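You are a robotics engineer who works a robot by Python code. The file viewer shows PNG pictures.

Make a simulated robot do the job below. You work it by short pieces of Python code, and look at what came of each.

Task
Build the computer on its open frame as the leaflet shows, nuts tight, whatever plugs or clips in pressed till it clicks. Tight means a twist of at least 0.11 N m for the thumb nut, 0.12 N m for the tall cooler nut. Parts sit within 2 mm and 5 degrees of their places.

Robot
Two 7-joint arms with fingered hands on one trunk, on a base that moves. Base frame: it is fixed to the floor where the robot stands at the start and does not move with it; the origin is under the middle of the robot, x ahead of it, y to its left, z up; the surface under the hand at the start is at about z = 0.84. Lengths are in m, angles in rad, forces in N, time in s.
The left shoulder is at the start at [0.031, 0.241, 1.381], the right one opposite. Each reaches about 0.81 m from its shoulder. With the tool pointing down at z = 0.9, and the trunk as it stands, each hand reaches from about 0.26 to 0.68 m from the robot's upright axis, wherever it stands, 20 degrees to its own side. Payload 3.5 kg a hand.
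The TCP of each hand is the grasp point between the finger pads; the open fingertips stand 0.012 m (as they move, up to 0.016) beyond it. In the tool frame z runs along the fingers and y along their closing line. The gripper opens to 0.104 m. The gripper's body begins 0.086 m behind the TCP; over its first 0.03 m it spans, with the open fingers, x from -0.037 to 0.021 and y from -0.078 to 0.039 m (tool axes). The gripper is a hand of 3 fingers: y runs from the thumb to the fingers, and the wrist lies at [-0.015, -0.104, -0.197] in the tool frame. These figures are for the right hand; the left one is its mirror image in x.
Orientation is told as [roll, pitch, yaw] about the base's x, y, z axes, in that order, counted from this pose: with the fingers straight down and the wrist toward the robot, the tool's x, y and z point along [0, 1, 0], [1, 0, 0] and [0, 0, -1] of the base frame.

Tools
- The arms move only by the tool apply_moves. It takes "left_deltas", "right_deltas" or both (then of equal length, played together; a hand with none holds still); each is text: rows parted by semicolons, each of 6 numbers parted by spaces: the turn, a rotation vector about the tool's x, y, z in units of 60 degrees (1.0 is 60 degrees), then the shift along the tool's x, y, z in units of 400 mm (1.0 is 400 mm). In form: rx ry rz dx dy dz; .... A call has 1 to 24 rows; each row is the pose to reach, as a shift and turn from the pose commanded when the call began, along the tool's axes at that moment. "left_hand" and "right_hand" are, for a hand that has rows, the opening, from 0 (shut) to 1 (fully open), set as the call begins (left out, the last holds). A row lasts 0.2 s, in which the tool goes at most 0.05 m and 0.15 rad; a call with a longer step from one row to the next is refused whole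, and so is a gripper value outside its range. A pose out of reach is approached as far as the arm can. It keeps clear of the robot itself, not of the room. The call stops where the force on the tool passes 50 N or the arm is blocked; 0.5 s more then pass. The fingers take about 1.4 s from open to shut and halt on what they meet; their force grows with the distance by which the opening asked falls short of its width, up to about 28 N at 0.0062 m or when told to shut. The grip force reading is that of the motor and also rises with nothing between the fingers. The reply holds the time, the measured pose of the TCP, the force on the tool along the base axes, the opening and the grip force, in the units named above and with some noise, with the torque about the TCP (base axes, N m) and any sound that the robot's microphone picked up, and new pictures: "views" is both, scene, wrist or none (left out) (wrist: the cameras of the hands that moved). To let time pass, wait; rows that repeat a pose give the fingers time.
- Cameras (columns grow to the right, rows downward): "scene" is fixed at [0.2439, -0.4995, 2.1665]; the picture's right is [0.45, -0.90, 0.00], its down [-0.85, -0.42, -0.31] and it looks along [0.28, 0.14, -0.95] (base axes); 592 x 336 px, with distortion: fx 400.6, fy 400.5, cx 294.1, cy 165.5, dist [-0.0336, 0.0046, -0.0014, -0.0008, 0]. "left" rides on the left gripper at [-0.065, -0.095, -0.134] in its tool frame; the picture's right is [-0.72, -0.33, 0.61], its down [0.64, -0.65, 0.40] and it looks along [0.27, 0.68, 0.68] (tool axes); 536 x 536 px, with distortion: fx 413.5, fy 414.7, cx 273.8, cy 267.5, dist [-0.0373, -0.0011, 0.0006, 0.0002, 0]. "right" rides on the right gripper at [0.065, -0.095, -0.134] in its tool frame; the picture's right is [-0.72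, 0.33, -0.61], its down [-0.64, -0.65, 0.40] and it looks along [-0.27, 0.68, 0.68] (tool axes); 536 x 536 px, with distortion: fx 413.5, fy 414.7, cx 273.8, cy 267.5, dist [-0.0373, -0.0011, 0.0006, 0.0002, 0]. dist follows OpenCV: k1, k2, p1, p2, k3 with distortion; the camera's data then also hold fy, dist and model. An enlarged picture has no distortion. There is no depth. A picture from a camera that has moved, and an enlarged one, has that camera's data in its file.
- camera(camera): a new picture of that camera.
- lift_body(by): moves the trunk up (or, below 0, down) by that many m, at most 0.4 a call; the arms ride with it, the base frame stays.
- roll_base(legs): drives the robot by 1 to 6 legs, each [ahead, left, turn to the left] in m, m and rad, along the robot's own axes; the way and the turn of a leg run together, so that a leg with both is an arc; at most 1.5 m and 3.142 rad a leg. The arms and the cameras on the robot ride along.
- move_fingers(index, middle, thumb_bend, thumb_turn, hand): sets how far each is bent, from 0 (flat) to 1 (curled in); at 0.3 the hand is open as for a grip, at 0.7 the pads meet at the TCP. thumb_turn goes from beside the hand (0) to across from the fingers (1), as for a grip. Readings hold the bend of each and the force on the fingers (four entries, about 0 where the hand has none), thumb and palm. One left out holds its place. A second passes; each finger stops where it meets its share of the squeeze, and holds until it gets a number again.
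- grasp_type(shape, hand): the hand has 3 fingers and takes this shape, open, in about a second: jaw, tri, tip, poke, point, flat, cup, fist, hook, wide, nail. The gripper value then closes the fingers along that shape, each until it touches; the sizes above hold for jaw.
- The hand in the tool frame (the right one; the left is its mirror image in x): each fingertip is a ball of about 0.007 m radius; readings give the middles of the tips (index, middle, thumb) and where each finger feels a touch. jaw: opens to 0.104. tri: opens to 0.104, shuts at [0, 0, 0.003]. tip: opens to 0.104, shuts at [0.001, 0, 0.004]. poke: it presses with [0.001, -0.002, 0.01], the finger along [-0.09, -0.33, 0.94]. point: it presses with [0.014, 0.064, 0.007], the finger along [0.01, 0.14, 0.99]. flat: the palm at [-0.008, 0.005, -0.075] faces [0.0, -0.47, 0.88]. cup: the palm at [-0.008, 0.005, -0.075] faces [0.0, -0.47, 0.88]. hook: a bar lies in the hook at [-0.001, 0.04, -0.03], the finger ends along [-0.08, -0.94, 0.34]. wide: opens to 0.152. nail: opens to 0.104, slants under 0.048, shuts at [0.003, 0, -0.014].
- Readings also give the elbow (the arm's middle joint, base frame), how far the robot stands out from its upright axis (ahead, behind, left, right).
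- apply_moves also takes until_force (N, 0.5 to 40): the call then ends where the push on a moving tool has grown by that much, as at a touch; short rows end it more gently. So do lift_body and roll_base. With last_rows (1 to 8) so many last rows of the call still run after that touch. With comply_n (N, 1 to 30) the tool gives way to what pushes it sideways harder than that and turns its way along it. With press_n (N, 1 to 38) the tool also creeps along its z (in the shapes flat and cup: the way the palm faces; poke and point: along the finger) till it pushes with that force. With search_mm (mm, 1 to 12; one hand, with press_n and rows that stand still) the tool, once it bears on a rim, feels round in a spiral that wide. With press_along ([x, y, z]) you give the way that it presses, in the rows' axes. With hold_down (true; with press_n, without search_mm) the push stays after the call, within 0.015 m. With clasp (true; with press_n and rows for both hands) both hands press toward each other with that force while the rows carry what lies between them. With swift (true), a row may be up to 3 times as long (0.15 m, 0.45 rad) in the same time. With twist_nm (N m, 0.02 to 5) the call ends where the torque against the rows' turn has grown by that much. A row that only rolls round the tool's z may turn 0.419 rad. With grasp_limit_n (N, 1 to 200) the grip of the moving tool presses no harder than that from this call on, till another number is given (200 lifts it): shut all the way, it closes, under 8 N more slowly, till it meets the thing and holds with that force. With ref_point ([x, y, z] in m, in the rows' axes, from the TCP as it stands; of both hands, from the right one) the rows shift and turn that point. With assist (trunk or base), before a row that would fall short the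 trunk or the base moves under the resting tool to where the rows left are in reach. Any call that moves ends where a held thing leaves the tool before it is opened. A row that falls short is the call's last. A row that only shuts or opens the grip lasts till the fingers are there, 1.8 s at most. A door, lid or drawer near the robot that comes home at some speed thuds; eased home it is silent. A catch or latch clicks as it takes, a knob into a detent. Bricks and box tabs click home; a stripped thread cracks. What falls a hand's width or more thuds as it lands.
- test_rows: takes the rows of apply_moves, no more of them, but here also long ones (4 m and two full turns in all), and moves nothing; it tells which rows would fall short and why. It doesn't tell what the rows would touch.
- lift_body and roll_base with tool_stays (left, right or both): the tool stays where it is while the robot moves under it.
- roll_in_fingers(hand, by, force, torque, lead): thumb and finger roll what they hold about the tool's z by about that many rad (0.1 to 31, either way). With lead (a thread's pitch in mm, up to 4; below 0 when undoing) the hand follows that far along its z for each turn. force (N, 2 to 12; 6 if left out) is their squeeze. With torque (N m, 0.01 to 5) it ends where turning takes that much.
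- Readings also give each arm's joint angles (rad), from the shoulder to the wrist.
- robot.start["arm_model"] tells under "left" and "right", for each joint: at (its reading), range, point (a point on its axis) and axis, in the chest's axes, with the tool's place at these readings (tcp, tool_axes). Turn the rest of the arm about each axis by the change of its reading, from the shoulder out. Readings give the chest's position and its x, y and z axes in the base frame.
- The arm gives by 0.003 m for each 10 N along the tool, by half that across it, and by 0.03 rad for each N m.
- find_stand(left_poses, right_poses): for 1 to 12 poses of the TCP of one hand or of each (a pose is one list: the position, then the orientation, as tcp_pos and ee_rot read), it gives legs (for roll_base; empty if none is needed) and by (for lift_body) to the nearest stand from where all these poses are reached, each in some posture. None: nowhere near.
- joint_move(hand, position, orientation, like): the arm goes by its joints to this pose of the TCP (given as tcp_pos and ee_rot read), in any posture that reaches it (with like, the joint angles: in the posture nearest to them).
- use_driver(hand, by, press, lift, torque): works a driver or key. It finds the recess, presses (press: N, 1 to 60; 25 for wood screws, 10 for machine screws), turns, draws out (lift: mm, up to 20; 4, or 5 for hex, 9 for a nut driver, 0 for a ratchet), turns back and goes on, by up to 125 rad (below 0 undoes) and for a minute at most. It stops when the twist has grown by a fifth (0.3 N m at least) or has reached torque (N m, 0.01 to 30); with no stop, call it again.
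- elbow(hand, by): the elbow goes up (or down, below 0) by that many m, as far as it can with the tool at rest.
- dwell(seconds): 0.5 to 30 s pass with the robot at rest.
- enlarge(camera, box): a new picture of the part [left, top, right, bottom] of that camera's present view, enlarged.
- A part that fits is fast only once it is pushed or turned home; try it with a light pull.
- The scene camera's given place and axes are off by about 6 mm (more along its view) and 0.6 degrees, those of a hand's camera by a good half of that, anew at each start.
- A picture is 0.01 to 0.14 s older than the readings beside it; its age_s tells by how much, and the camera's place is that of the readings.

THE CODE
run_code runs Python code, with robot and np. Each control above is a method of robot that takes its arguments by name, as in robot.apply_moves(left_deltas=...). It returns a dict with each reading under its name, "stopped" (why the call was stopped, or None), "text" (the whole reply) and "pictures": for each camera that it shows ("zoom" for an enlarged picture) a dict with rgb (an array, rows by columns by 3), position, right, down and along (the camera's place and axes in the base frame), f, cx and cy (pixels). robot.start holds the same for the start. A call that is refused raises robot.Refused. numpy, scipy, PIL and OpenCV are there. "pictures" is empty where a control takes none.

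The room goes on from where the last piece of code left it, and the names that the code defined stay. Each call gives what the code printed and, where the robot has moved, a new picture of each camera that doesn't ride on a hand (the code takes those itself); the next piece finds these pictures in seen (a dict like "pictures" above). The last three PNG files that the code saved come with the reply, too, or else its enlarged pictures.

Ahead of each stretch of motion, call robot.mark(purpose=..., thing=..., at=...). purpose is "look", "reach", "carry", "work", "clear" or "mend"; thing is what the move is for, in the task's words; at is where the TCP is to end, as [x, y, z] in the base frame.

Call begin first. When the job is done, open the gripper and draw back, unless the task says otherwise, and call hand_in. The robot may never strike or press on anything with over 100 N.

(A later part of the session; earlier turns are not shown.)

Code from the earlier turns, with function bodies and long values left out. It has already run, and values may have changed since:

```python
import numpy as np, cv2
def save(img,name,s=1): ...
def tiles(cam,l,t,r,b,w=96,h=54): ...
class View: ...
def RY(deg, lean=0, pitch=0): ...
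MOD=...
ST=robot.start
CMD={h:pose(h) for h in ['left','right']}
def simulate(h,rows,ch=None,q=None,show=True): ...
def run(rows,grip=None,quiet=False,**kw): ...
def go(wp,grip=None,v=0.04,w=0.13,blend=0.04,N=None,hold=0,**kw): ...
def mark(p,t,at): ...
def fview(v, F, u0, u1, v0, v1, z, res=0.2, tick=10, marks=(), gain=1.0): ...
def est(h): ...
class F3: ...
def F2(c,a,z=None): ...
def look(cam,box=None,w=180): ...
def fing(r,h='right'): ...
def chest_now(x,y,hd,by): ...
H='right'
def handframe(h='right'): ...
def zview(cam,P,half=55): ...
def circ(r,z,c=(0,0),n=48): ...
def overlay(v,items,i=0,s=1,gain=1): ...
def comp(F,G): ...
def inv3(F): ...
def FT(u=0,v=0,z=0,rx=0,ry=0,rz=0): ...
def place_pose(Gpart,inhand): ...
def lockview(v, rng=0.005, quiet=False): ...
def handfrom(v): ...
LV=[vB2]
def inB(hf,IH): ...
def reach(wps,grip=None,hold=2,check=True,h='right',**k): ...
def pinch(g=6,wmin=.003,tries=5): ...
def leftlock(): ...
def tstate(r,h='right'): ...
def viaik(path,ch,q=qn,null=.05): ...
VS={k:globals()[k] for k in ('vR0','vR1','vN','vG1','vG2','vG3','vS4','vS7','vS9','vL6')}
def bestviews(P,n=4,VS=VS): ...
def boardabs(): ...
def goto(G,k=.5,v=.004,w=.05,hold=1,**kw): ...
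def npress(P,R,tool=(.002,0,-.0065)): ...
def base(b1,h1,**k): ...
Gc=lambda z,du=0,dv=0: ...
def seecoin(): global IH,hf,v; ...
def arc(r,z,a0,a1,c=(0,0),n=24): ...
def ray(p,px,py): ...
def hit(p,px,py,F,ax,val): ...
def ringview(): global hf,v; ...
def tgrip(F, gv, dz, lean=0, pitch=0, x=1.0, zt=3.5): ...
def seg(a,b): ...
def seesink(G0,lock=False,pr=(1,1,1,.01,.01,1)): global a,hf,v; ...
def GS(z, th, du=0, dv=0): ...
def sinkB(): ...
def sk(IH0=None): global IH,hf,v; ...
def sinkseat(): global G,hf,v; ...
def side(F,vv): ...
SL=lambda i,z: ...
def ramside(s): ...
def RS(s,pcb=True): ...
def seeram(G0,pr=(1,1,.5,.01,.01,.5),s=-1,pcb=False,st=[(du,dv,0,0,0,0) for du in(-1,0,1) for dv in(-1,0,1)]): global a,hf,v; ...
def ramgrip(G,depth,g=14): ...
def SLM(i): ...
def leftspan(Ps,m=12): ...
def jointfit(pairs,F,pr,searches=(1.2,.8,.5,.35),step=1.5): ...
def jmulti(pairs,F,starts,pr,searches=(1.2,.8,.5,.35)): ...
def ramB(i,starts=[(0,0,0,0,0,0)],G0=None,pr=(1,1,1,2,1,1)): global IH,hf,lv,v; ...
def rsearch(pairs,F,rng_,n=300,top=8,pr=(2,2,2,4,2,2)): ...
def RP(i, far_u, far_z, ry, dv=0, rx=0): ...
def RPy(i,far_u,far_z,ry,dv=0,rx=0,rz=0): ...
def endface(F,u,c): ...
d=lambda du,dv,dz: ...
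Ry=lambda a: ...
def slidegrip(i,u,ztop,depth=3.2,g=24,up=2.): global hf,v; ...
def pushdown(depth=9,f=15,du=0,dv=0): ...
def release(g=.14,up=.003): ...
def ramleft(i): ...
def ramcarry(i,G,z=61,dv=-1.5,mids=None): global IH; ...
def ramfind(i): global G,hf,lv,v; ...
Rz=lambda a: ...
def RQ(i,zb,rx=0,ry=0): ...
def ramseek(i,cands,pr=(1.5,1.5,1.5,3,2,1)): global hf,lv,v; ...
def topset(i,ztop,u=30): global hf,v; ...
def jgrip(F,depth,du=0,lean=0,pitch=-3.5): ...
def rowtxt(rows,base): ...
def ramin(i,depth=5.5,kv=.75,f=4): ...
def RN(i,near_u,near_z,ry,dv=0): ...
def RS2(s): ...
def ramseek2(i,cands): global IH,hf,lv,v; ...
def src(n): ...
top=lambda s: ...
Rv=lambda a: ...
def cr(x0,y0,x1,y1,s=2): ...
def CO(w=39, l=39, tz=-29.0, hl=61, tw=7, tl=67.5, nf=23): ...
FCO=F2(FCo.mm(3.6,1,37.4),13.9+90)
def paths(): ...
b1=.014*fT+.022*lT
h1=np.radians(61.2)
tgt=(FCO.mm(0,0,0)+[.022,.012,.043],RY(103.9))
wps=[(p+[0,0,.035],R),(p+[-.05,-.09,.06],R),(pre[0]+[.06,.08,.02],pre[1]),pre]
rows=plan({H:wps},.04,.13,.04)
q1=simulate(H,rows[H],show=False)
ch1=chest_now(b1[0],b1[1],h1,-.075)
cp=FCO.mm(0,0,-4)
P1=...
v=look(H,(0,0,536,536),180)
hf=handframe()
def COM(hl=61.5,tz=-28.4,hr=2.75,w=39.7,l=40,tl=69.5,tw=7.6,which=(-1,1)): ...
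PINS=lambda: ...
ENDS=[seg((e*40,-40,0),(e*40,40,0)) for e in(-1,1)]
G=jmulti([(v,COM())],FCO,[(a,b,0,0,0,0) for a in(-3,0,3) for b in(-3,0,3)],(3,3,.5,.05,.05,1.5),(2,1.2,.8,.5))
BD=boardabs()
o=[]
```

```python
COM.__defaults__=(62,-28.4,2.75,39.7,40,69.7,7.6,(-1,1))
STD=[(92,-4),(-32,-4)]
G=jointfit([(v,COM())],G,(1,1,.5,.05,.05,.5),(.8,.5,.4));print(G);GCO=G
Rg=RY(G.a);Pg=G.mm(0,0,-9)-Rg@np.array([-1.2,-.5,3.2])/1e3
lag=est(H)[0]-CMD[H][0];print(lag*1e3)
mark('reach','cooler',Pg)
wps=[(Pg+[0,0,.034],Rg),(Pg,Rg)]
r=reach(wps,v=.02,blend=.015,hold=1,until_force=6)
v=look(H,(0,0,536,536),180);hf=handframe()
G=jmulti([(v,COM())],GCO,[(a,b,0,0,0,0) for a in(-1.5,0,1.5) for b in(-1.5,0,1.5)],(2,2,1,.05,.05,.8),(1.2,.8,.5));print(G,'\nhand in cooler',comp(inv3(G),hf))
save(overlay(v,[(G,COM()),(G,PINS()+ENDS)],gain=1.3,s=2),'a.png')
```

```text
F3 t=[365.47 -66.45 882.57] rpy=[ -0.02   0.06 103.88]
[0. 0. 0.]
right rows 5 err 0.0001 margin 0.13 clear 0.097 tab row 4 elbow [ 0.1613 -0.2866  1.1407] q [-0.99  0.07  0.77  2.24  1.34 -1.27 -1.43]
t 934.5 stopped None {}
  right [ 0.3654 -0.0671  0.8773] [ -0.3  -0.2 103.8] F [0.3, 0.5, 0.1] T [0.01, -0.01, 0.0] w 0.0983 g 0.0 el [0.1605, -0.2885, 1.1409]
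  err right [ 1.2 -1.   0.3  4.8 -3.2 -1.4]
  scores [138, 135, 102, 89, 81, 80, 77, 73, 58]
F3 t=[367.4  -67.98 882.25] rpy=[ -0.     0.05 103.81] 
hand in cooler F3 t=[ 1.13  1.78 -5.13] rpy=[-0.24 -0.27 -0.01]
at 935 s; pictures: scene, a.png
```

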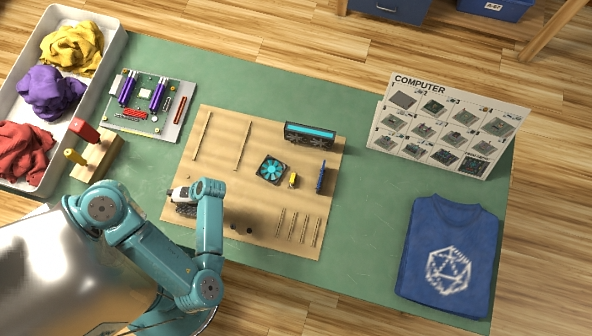

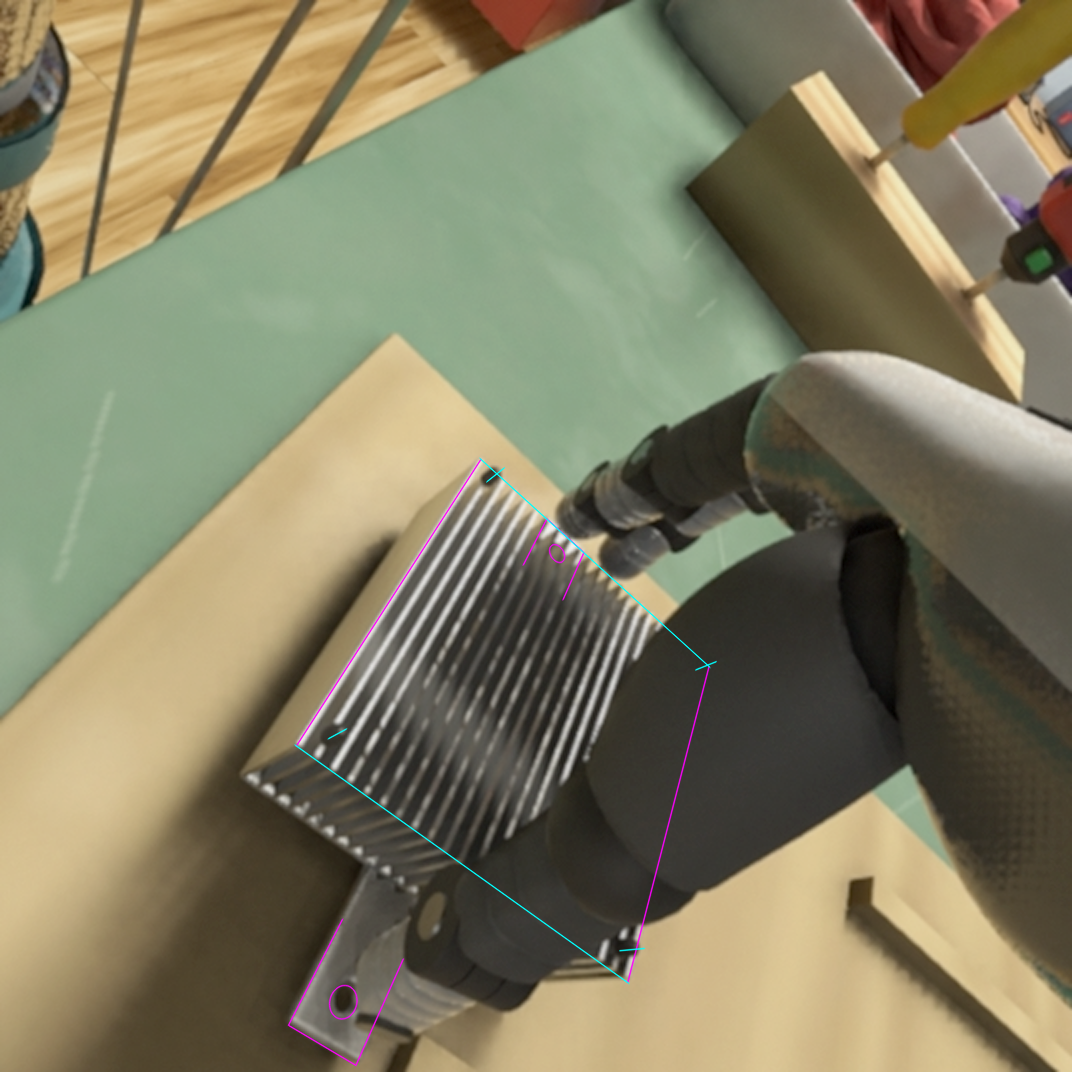

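```python
r,ok=pinch(22);tstate(r)
mark('carry','cooler',BD.mm(30,-4,39))
p,R=CMD[H]
print(ok)
if ok:
    r=go({H:[(p+[.004,.002,.012],R),(p+[.02,.014,.028],R)]},v=.014,blend=.01);tstate(r);fing(r)
    v=look(H,(0,100,400,536),150);hf=handframe()
    IH=comp(inv3(hf),comp(hf,inv3(comp(inv3(G),handframe_old)))) if False else None
    IH=inv3(FT(1.13,1.78,-5.13))
    save(overlay(v,[(comp(hf,IH),COM()),(comp(hf,IH),PINS()+ENDS)],gain=1.3,s=2),'a.png')
```

```text
t 936.4 stopped None {}
  right [ 0.3655 -0.0669  0.8775] [ -0.3  -0.1 103.8] F [0.7, 0.1, 0.8] T [-0.04, -0.01, 0.0] w 0.0746 g 21.6 el [0.1605, -0.2885, 1.1409]
    [0.4, 0.4, 0.44, 0.99] [[0.0059, 0.0466, 0.0038], [-0.0116, 0.046, 0.0047], [-0.0004, -0.0426, 0.0027]] [13.4, 7.7, 0.1, 0.0, 21.7, 0.0] [[0.0057, 0.0419, 0.004], [-0.0113, 0.0422, 0.0039], [-0.0001, -0.0384, 0.0035]]
  t 936.4 None yaw 103.8 T [-0.04, -0.01, 0.0] F [0.7, 0.1, 0.8] w 0.0746 [13.4, 7.7, 0.1, 0.0, 21.7, 0.0] [[5.7, 41.9, 4.0], [-11.3, 42.2, 3.9], [-0.1, -38.4, 3.5]] {}
True
t 937.6 stopped None {}
  right [ 0.3838 -0.0514  0.9041] [ -0.3  -0.2 103.8] F [0.3, 0.7, -2.5] T [0.01, 0.02, -0.04] w 0.0745 g 21.7 el [0.1858, -0.2924, 1.1422]
  t 937.6 None yaw 103.8 T [0.01, 0.02, -0.04] F [0.3, 0.7, -2.5] w 0.0745 [13.9, 7.8, 0.1, 0.0, 21.7, 0.0] [[5.6, 41.6, 4.0], [-11.1, 41.8, 4.2], [1.1, -37.8, 2.5]] {}
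    [0.4, 0.4, 0.45, 0.99] [[0.0059, 0.0466, 0.0038], [-0.0116, 0.046, 0.0047], [0.0012, -0.0434, 0.0033]] [13.9, 7.8, 0.1, 0.0, 21.7, 0.0] [[0.0056, 0.0416, 0.004], [-0.0111, 0.0418, 0.0042], [0.0011, -0.0378, 0.0025]]
at 938 s; pictures: scene, a.png
```

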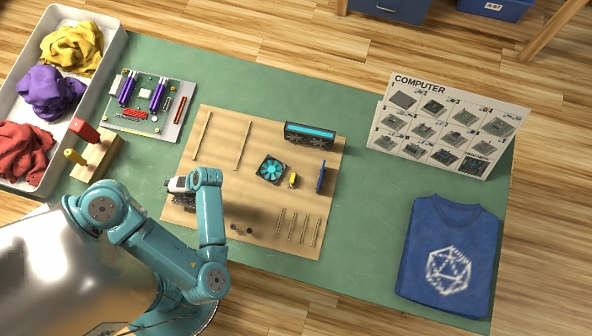

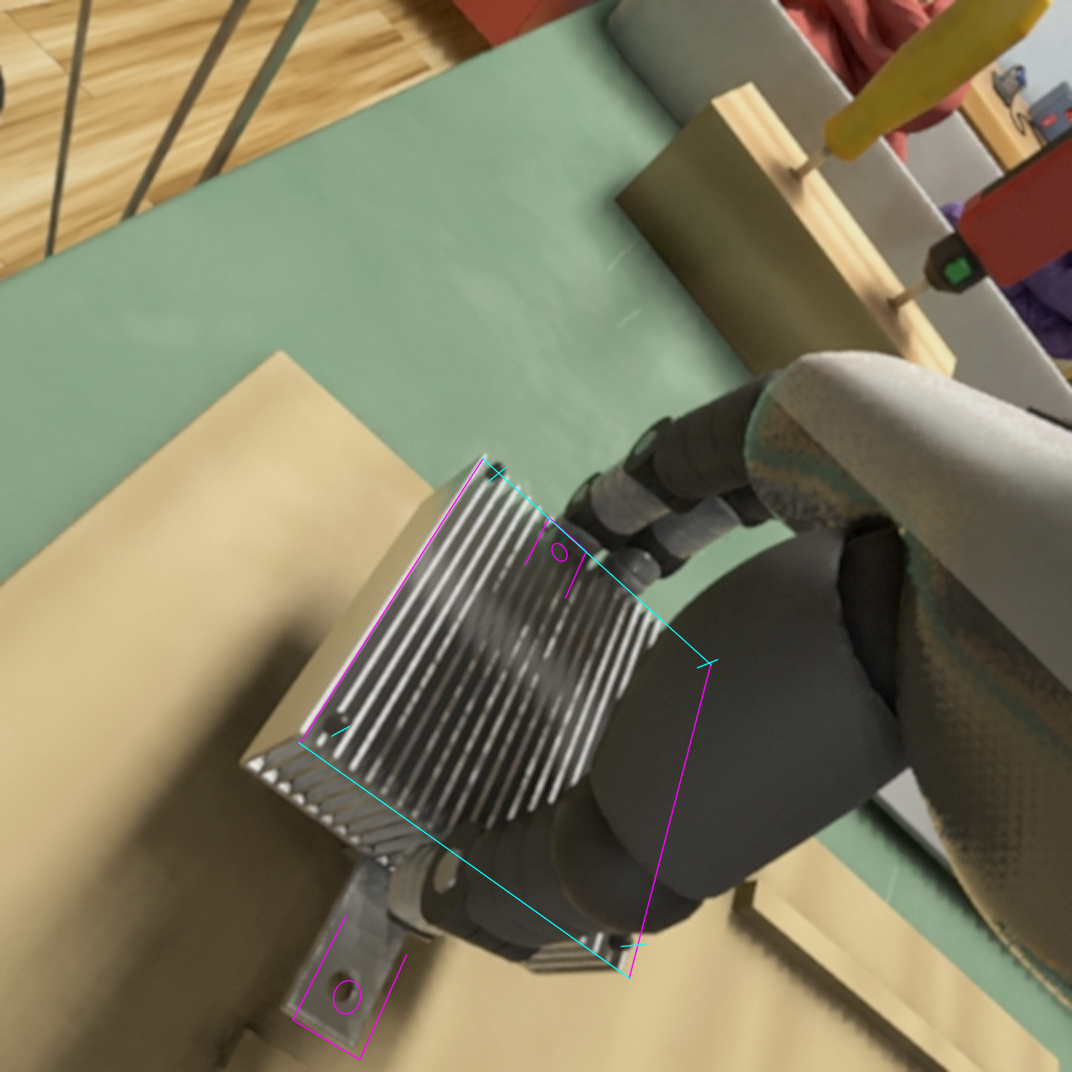

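```python
def COM2(w=39.7):
    return [seg((-40,w,0),(40,w,0)),seg((-40,-w,0),(-18,-w,0))]+COM(which=(-1,))[2:]
G=jmulti([(v,COM(which=(-1,))[1:])],comp(hf,IH),[(a,b,0,0,0,0) for a in(0,1.5,3) for b in(-1.5,0,1.5)],(2,2,1,1,1,.8),(1.2,.8,.5));IH=comp(inv3(hf),G);print(IH)
GCB=lambda z,du=0,dv=0:comp(BD,FT(30+du,-4+dv,z))
p,R=CMD[H]
T1=place_pose(GCB(92,-10,-25),IH);T2=place_pose(GCB(88),IH);T3=place_pose(GCB(66),IH)
mid=(p+[.11,.10,.052],RY(62))
wps=[mid,(T1[0]+[-.02,-.05,.003],RY(22)),T2,T3]
r=reach(wps,v=.035,w=.12,blend=.03,hold=1);tstate(r)
v=lockview(look(H,(0,0,536,536),130));hf=handfrom(v);print(inB(hf,IH))
lv=leftspan([BD.mm(u,w,z) for u in(-45,105) for w in(-48,40) for z in(10,70)])
G=comp(hf,IH)
a=zview(H,G.mm(-20,0,-15),170);a.d=v.d;b=zview('left',G.mm(0,0,-20),50);b.pos0,b.R0,b.d=lv.pos0,lv.R0,lv.d
save(np.hstack([overlay(a,[(G,COM()),(G,PINS()+ENDS)],gain=1.3,s=1.5),overlay(b,[(G,COM()),(G,PINS()+ENDS)],gain=1.3,s=1.5)]),'a.png')
```

```text
scores [113, 113, 95, 75, 75, 74, 69, 68, 66]
F3 t=[ 0.23 -1.3   4.64] rpy=[ 0.49 -0.44 -0.4 ]
right rows 17 err 0.0000 margin 0.11 clear 0.058 red row 13 elbow [0.3654 0.0489 1.0474] q [ 0.47  0.18  0.18  1.51 -0.27 -1.43  0.6 ]
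t 941.4 stopped None {}
  right [0.6378 0.2891 0.9266] [-0.7  0.3 13.1] F [-0.2, -0.1, -2.4] T [-0.02, -0.04, 0.02] w 0.072 g 22.0 el [0.3705, 0.0425, 1.0461]
  err right [-0.1  0.1  1.9 -3.2 -3.2 -0.7]
  t 941.4 None yaw 13.1 T [-0.02, -0.04, 0.02] F [-0.2, -0.1, -2.4] w 0.072 [13.9, 7.7, 0.0, 0.0, 21.7, 0.1] [[6.0, 41.3, 4.0], [-11.0, 41.5, 4.3], [0.4, -37.9, 3.4]] {}
 lock right n 3 / 3 med 0.061 board off [ 1.   1.6 -1.1] 0.02
F3 t=[29.24 -4.82 68.89] rpy=[-0.23 -0.12 -0.07]
at 941 s; pictures: scene, a.png
```

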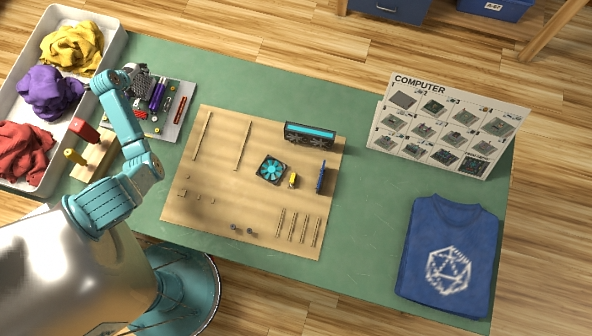

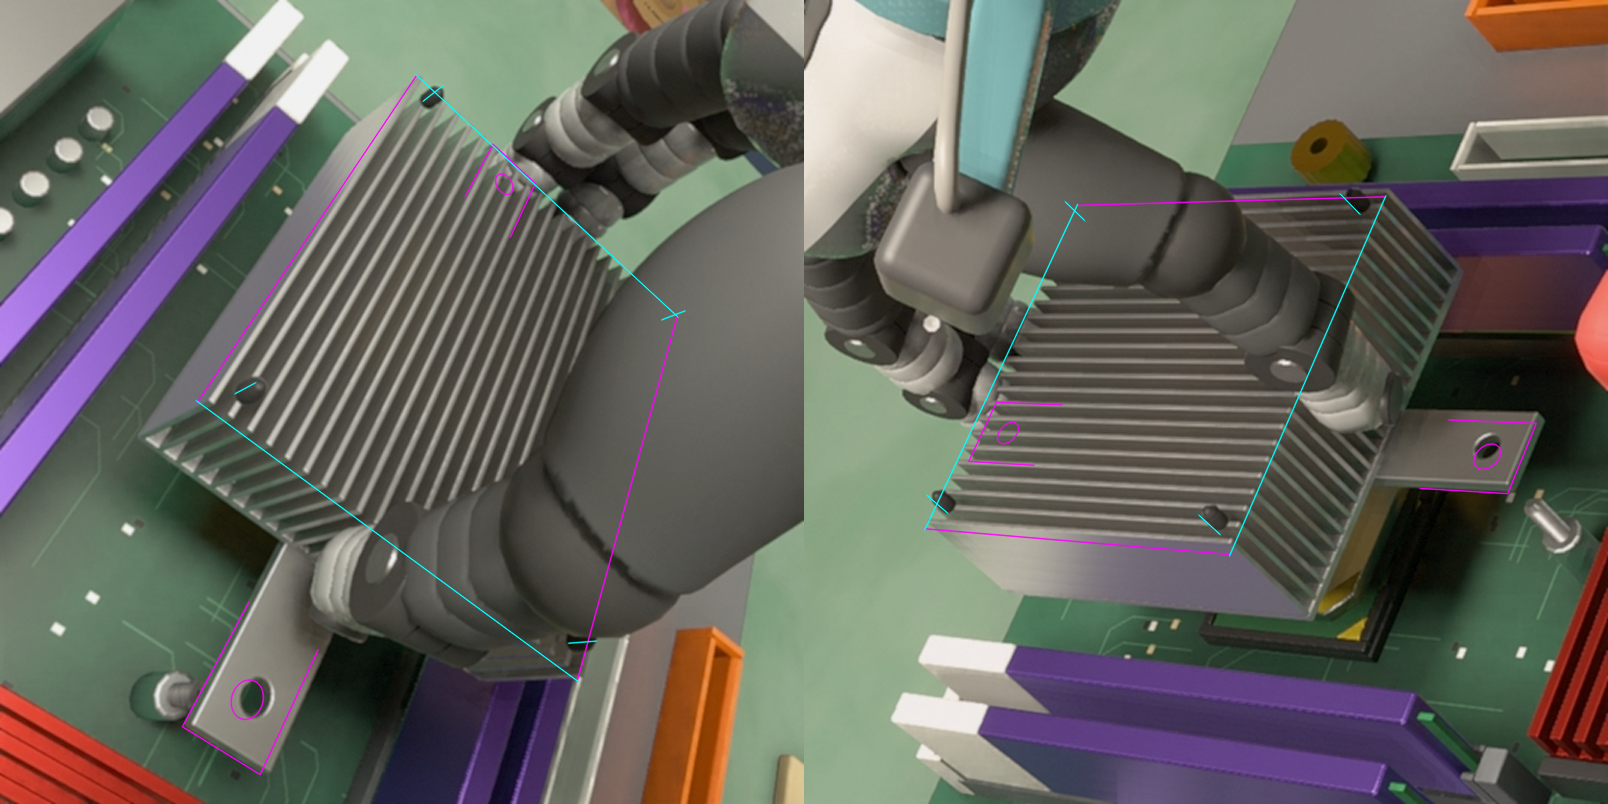

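```python
def COMJ():
    L=[seg((-40,40,0),(40,40,0)),seg((-40,40,-1),(-40,40,-21)),seg((40,40,-1),(40,40,-21))]
    return L+COM(which=(-1,))[2:]
def seecool(G0,st=[(a,b,c,0,0,0) for a in(-1,0,1) for b in(-1.5,0,1.5) for c in(0,)]):
    global v,hf,lv,IH,G
    v=lockview(look(H,(0,0,536,536),130));hf=handfrom(v)
    lv=leftspan([BD.mm(u,w,z) for u in(-45,105) for w in(-48,40) for z in(10,70)])
    G=jmulti([(v,COMJ()),(lv,COMJ()+[seg((-40,-40,0),(-8,-40,0))])],G0 or comp(hf,IH),st,(2,2,2,1.5,1.5,1.5),(1.4,.9,.5,.35));IH=comp(inv3(hf),G)
    B=comp(inv3(BD),G);print(B,'holes(underside) off',[np.round(B.mm(e*62,0,-31.4)*1e3-[30+e*62,-4,0],1).tolist() for e in(-1,1)],'\n IH',IH)
    it=[(G,COMJ()),(G,PINS()+ENDS),(BD,[circ(4,12.9,s) for s in STD]+[circ(2,22.5,s) for s in STD])]
    a=zview(H,G.mm(-5,10,-15),150);a.d=v.d;b=zview('left',G.mm(0,0,-20),50);a2=zview(H,G.mm(-62,0,-34),45);a2.d=v.d;b2=zview('left',G.mm(-62,0,-34),12)
    for x in(b,b2): x.pos0,x.R0,x.d=lv.pos0,lv.R0,lv.d
    save(np.vstack([np.hstack([overlay(x,it,gain=1.3) for x in pr]) for pr in((a,b),(a2,b2))]),'a.png')
seecool(None)
```

```text
lock right n 3 / 3 med 0.061 board off [ 1.   1.6 -1.1] 0.02
  scores [219, 217, 200, 170, 166, 150, 63, 59, 59]
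F3 t=[29.54 -6.4  70.15] rpy=[ 1.39 -1.61  0.78] holes(underside) off [[0.4, -2.5, 37.0], [0.4, -0.8, 40.5]] 
 IH F3 t=[ 0.52 -2.9   5.88] rpy=[ 2.1  -1.95  0.43]
at 941 s; pictures: a.png
```

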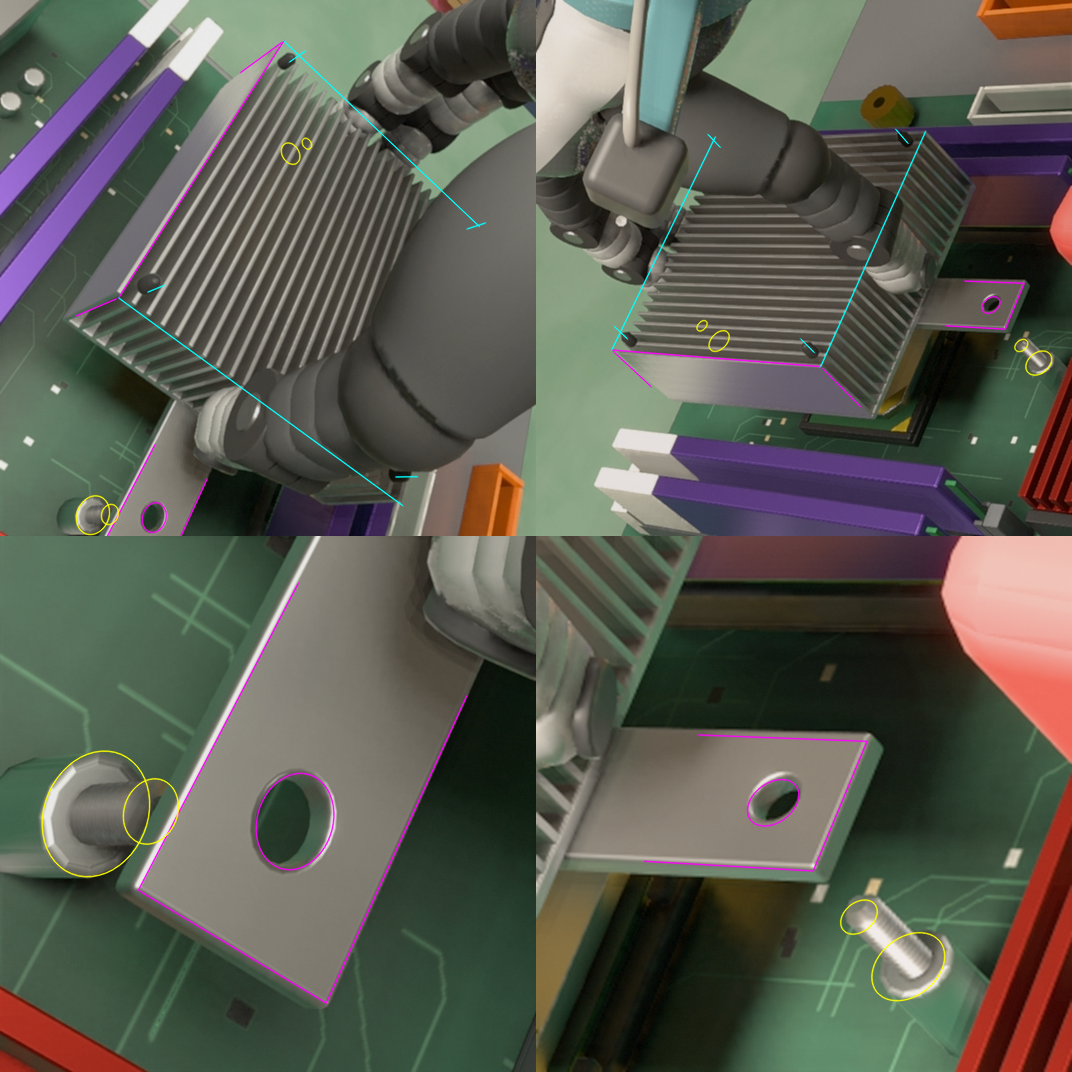

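```python
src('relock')
vv=VS['vCo']
o=[fview(vv,side(GCO,40),-40,12,-50,50,0,.15,5,gain=1.3)] if False else []
# rectified left side face and near end, from the present views
def face(w,F,ax):
    if ax=='L': Ff=comp(F,F3(np.array([0,.040,0]),np.array([[0,1,0],[0,0,1],[1,0,0.]])))
    else: Ff=comp(F,F3(np.array([-.040,0,0]),np.array([[0,0,-1],[0,1,0],[1,0,0.]])))
    return fview(w,Ff,-40,12,-48,48,0,.12,5,gain=1.3)
lv2=lockview(View('left',tiles('left',*LV[0].box,w=80,h=80)));print(lv2.d-lv.d)
save(np.vstack([np.hstack([face(v,G,'L'),face(lv,G,'L')]),np.hstack([face(v,G,'N'),face(lv,G,'N')])]),'a.png')
```

```text
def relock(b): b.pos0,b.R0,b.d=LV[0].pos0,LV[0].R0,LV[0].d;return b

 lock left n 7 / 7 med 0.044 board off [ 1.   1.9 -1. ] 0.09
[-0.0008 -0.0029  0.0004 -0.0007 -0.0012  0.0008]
at 941 s; pictures: a.png
```

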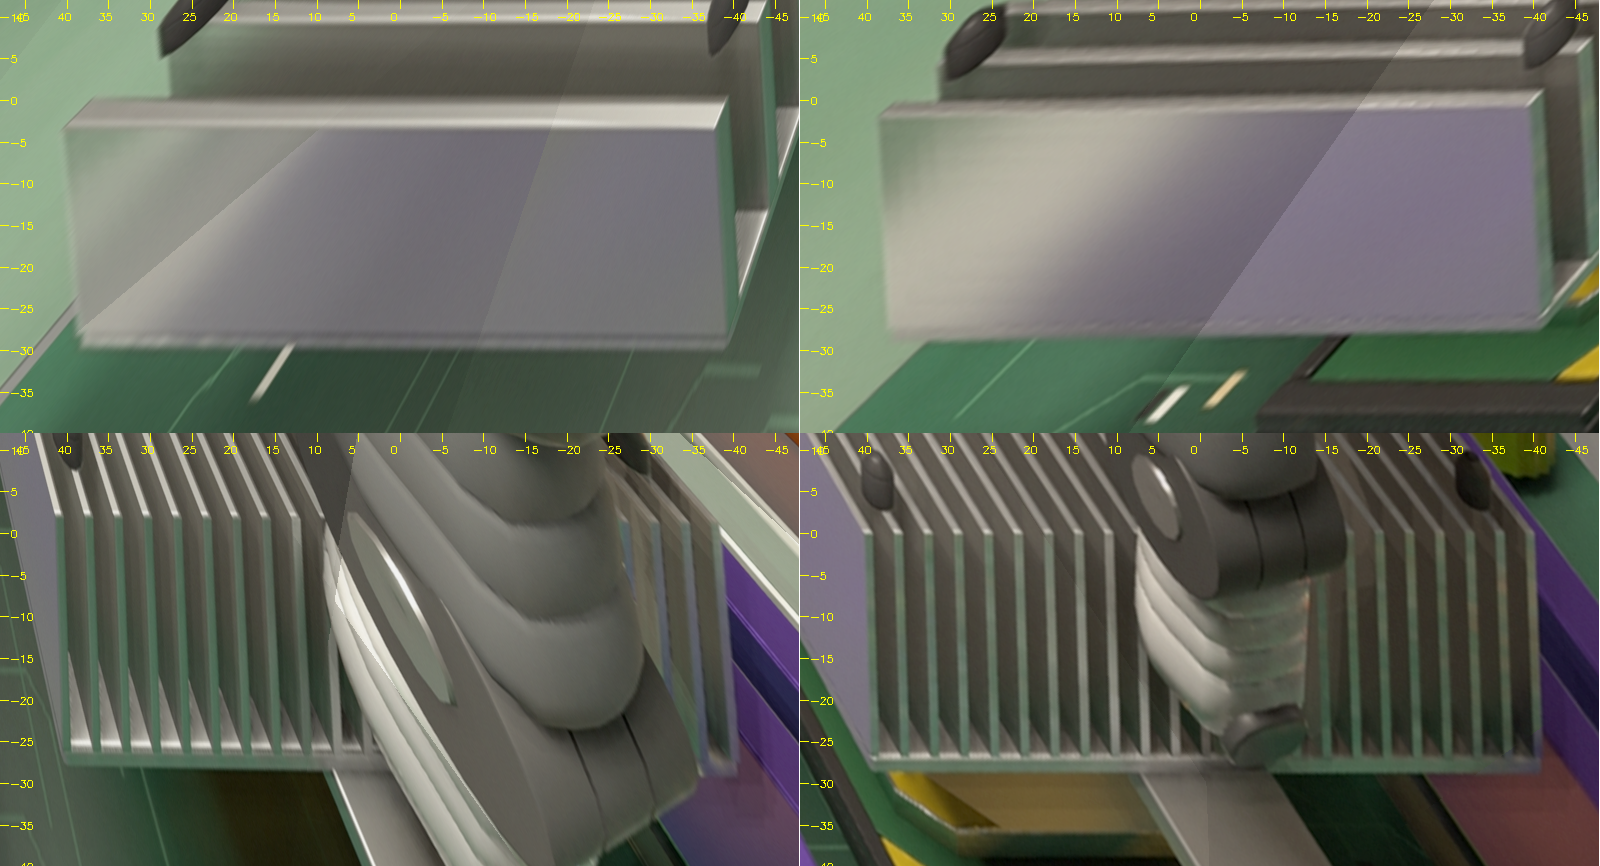

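```python
def COMJ(left=False,l=39.6,zb=-28.4):
    L=[seg((-l,40,0),(l,40,0)),seg((-l,39,0),(l,39,0)),seg((-l,40,zb),(l,40,zb)),seg((-l,40,-1),(-l,40,zb+1)),seg((l,40,-1),(l,40,zb+1)),seg((-l,40,zb),(-l,10,zb))]
    if left: L+=[seg((-l,-40,0),(-8,-40,0)),seg((-l,-40,-1),(-l,-40,zb+1)),seg((-l,-40,zb),(-l,-12,zb))]
    return L+COM(2*31,-28.4,2.9,39.7,40,69.9,7.9,which=(-1,))[2:]
def leftre(Ps):
    w=leftspan(Ps);l2=lockview(View('left',tiles('left',*LV[0].box,w=80,h=80)))
    if len(l2.lm)>=4: w.pos0,w.R0,w.d=l2.pos0,l2.R0,l2.d
    return w
def seecool(G0,n=0,st=[(a,b,c,0,0,0) for a in(-.7,0,.7) for b in(-.7,0,.7) for c in(-.7,.7)]):
    global v,hf,lv,IH,G
    v=lockview(look(H,(0,0,536,536),130));hf=handfrom(v)
    lv=leftre([BD.mm(u,w,z) for u in(-45,105) for w in(-48,40) for z in(10,70)])
    pr=[(v,COMJ()),(lv,COMJ(True))]
    G=rsearch(pr,G0 or comp(hf,IH),(1.5,1.5,2,1.5,1.5,1),n=n,pr=(2,2,2,2,2,2)) if n else jmulti(pr,G0 or comp(hf,IH),st,(2,2,2,1.5,1.5,1.5),(1.2,.8,.5,.35));IH=comp(inv3(hf),G)
    B=comp(inv3(BD),G);print(B,'holes(underside) off',[np.round(B.mm(e*62,0,-31.4)*1e3-[30+e*62,-4,0],1).tolist() for e in(-1,1)],'\n IH',IH)
    it=[(G,COMJ(True)),(G,PINS()+ENDS),(BD,[circ(4,12.9,s) for s in STD]+[circ(2,22.5,s) for s in STD])]
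    a=zview(H,G.mm(-5,10,-15),150);a.d=v.d;b=zview('left',G.mm(0,0,-20),50);a2=zview(H,G.mm(-62,0,-34),45);a2.d=v.d;b2=zview('left',G.mm(-62,0,-34),12)
    for x in(b,b2): x.pos0,x.R0,x.d=lv.pos0,lv.R0,lv.d
    save(np.vstack([np.hstack([overlay(x,it,gain=1.3) for x in pr]) for pr in((a,b),(a2,b2))]),'a.png')
seecool(comp(BD,FT(29.5,-5.8,69,0.7,-.7,.3)),n=80)
```

```text
lock right n 3 / 3 med 0.061 board off [ 1.   1.6 -1.1] 0.02
 lock left n 7 / 7 med 0.043 board off [ 1.   1.9 -1. ] 0.09
  search [467, 462, 462, 462, 462, 462, 461, 460] 75s
F3 t=[30.33 -6.14 68.31] rpy=[0.55 0.31 0.36] holes(underside) off [[0.2, -2.2, 37.3], [0.1, -1.4, 36.6]] 
 IH F3 t=[ 1.32 -2.62  4.05] rpy=[ 1.26 -0.01  0.04]
at 941 s; pictures: a.png
```

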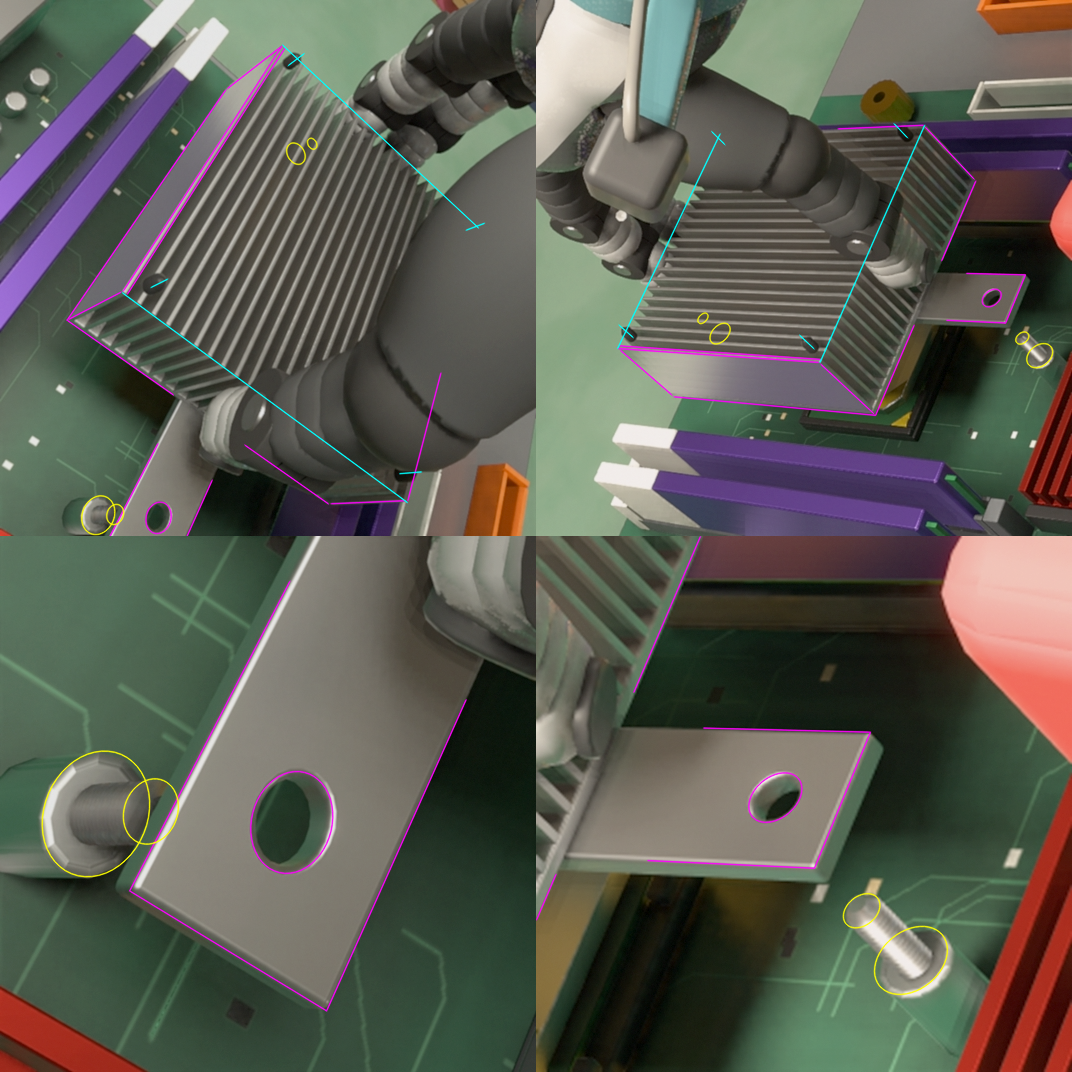

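```python
r=goto(GCB(57.3),v=.006)
seecool(None)
```

```text
lag [-0.1  0.1  1.9]
  t 942.2 None yaw 12.6 T [0.0, 0.0, 0.0] F [0.3, -0.4, -2.8] w 0.072 [13.9, 7.8, 0.0, 0.0, 21.7, 0.0] [[6.4, 42.9, 3.8], [-10.5, 41.9, 4.1], [0.6, -38.2, 3.0]] {}
 lock right n 1 / 1 med 0.011 board off [2.2 1.6 0.2] -0.01
 lock left n 5 / 5 med 0.032 board off [ 0.7  2.  -0.7] 0.09
  scores [519, 518, 517, 515, 513, 512, 512, 512, 511, 506, 500, 500, 498, 372, 369, 366, 366, 358]
F3 t=[30.43 -3.77 56.45] rpy=[-0.01 -0.44  0.06] holes(underside) off [[0.7, 0.2, 24.6], [0.7, 0.3, 25.5]] 
 IH F3 t=[ 1.09 -2.48  4.51] rpy=[ 1.17 -0.62  0.16]
at 942 s; pictures: scene, a.png
```

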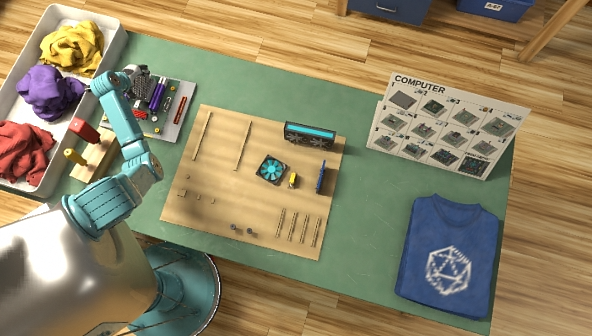

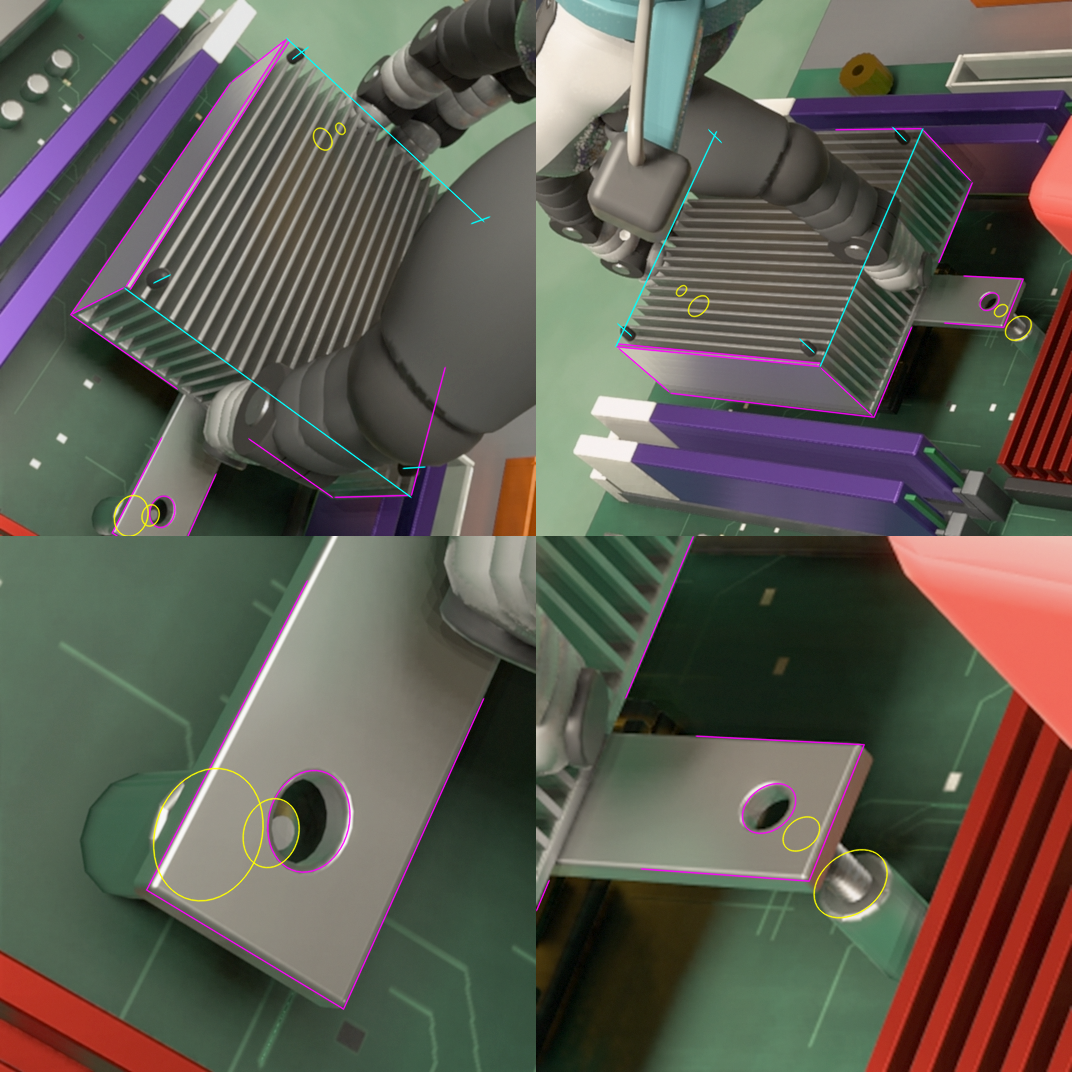

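```python
p,R=CMD[H]
W=[(p+d(-.65*min(1,k/1.),-.2*min(1,k),-z),Rv(.3*min(1,k/3))@R) for k,z in enumerate([1,3,5.5,8,10.5,12.5,14.5],1)]
r=run({H:W},until_force=6,quiet=True);tstate(r)
seecool(None)
```

```text
t 943.9 None yaw 12.6 T [0.0, -0.13, -0.03] F [-1.2, 0.1, 0.0] w 0.0733 [12.9, 7.0, 0.1, 0.1, 20.6, 0.0] [[6.2, 41.7, 3.6], [-9.4, 41.8, 3.8], [-1.2, -37.7, 3.5]] {}
 lock right n 2 / 2 med 0.036 board off [ 0.8  1.5 -0.7] 0.03
 lock left n 4 / 4 med 0.029 board off [ 0.7  1.9 -0.8] 0.06
  scores [468, 465, 463, 463, 463, 463, 461, 460, 460, 458, 457, 454, 454, 416, 396, 362, 258, 251]
F3 t=[30.14 -4.5  42.91] rpy=[0.24 0.2  0.63] holes(underside) off [[0.0, -1.1, 11.7], [0.0, 0.3, 11.3]] 
 IH F3 t=[ 1.47 -3.03  3.38] rpy=[1.26 0.11 0.9 ]
at 944 s; pictures: scene, a.png
```

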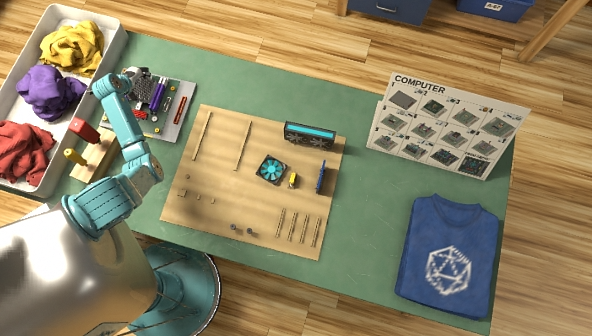

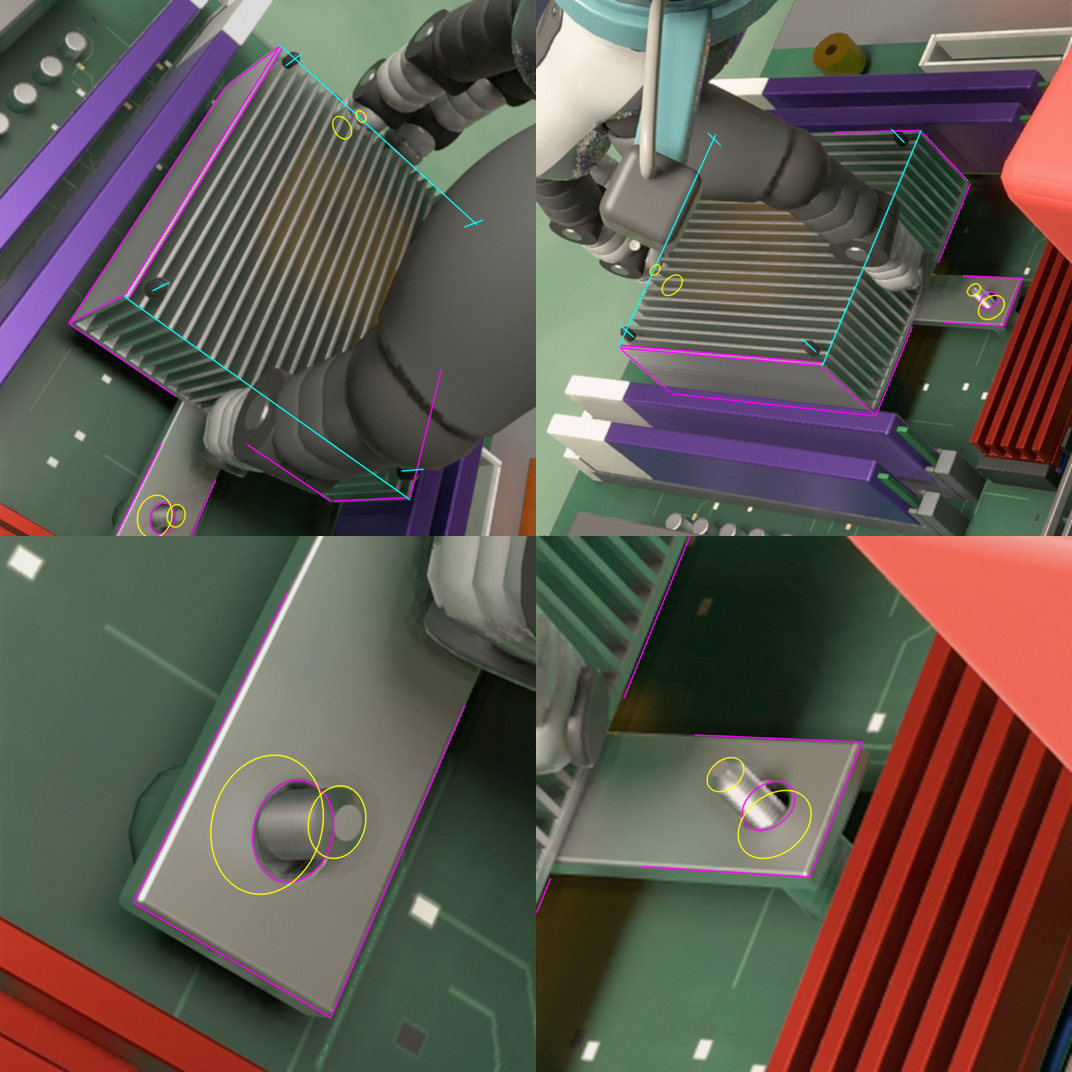

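```python
mark('clear','cooler',BD.mm(30,-4,75))
p,R=CMD[H]
r=run({H:[(p+d(0,0,-.5),R)]},grip={H:.93},grasp_limit_n=200,quiet=True);tstate(r);fing(r)
IHc=IH;Gk=G
seecool(GCB(43.3))
TN=[np.array([.3685,-.2851,.886]),np.array([.3573,-.2316,.886])]
print(bestviews(TN[0]),bestviews(TN[1]))
o=[]
for T_ in TN:
    w=VS['vA1'];c=w.pose()[0]-T_;az=np.degrees(np.arctan2(c[1],c[0]))
    Ff=comp(F2(T_,az+180),F3(np.zeros(3),np.array([[0,0,-1],[0,1,0],[1,0,0.]])))
    o.append(fview(w,Ff,-50,12,-22,22,0,.1,5,gain=1.8))
z=zview('scene',(TN[0]+TN[1])/2-[0,0,.02],14)
save(np.hstack(o),'b.png');save(overlay(z,[],gain=1.4),'c.png')
```

```text
t 945.2 None yaw 12.6 T [0.0, -0.02, 0.03] F [0.1, -0.4, 0.6] w 0.0974 [0.0, 0.1, 0.0, 0.0, 0.1, 0.0] [] {}
    [0.32, 0.33, 0.32, 0.98] [[0.0065, 0.0565, 0.0039], [-0.0101, 0.0559, 0.0041], [-0.0001, -0.0574, 0.0017]] [0.0, 0.1, 0.0, 0.0, 0.1, 0.0] None
 lock right n 1 / 1 med 0.002 board off [-0.5 -0.1 -0.2] 0.0
 lock left n 4 / 4 med 0.046 board off [ 0.4  2.  -0.4] 0.05
  scores [452, 449, 449, 448, 448, 447, 446, 445, 442, 427, 426, 421, 376, 371, 366, 311, 309, 301]
F3 t=[29.83 -4.11 42.97] rpy=[-0.23 -0.08  0.75] holes(underside) off [[-0.1, -1.0, 11.5], [-0.1, 0.6, 11.7]] 
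 IH F3 t=[ 2.31 -2.64  4.2 ] rpy=[ 0.86 -0.25  0.9 ]
[(np.float64(7.5), 'vG3', [-0.11, -0.07, 0.2]), (np.float64(6.5), 'vA1', [0.03, -0.18, 0.19]), (np.float64(5.3), 'vR0', [-0.06, 0.09, 0.35]), (np.float64(3.4), 'vL6', [-0.03, 0.57, 0.38])] [(np.float64(7.3), 'vG3', [-0.09, -0.12, 0.2]), (np.float64(5.7), 'vR0', [-0.05, 0.03, 0.35]), (np.float64(5.7), 'vA1', [0.04, -0.24, 0.19]), (np.float64(3.7), 'vL6', [-0.02, 0.51, 0.38])]
at 945 s; pictures: scene, a.png, b.png, c.png
```

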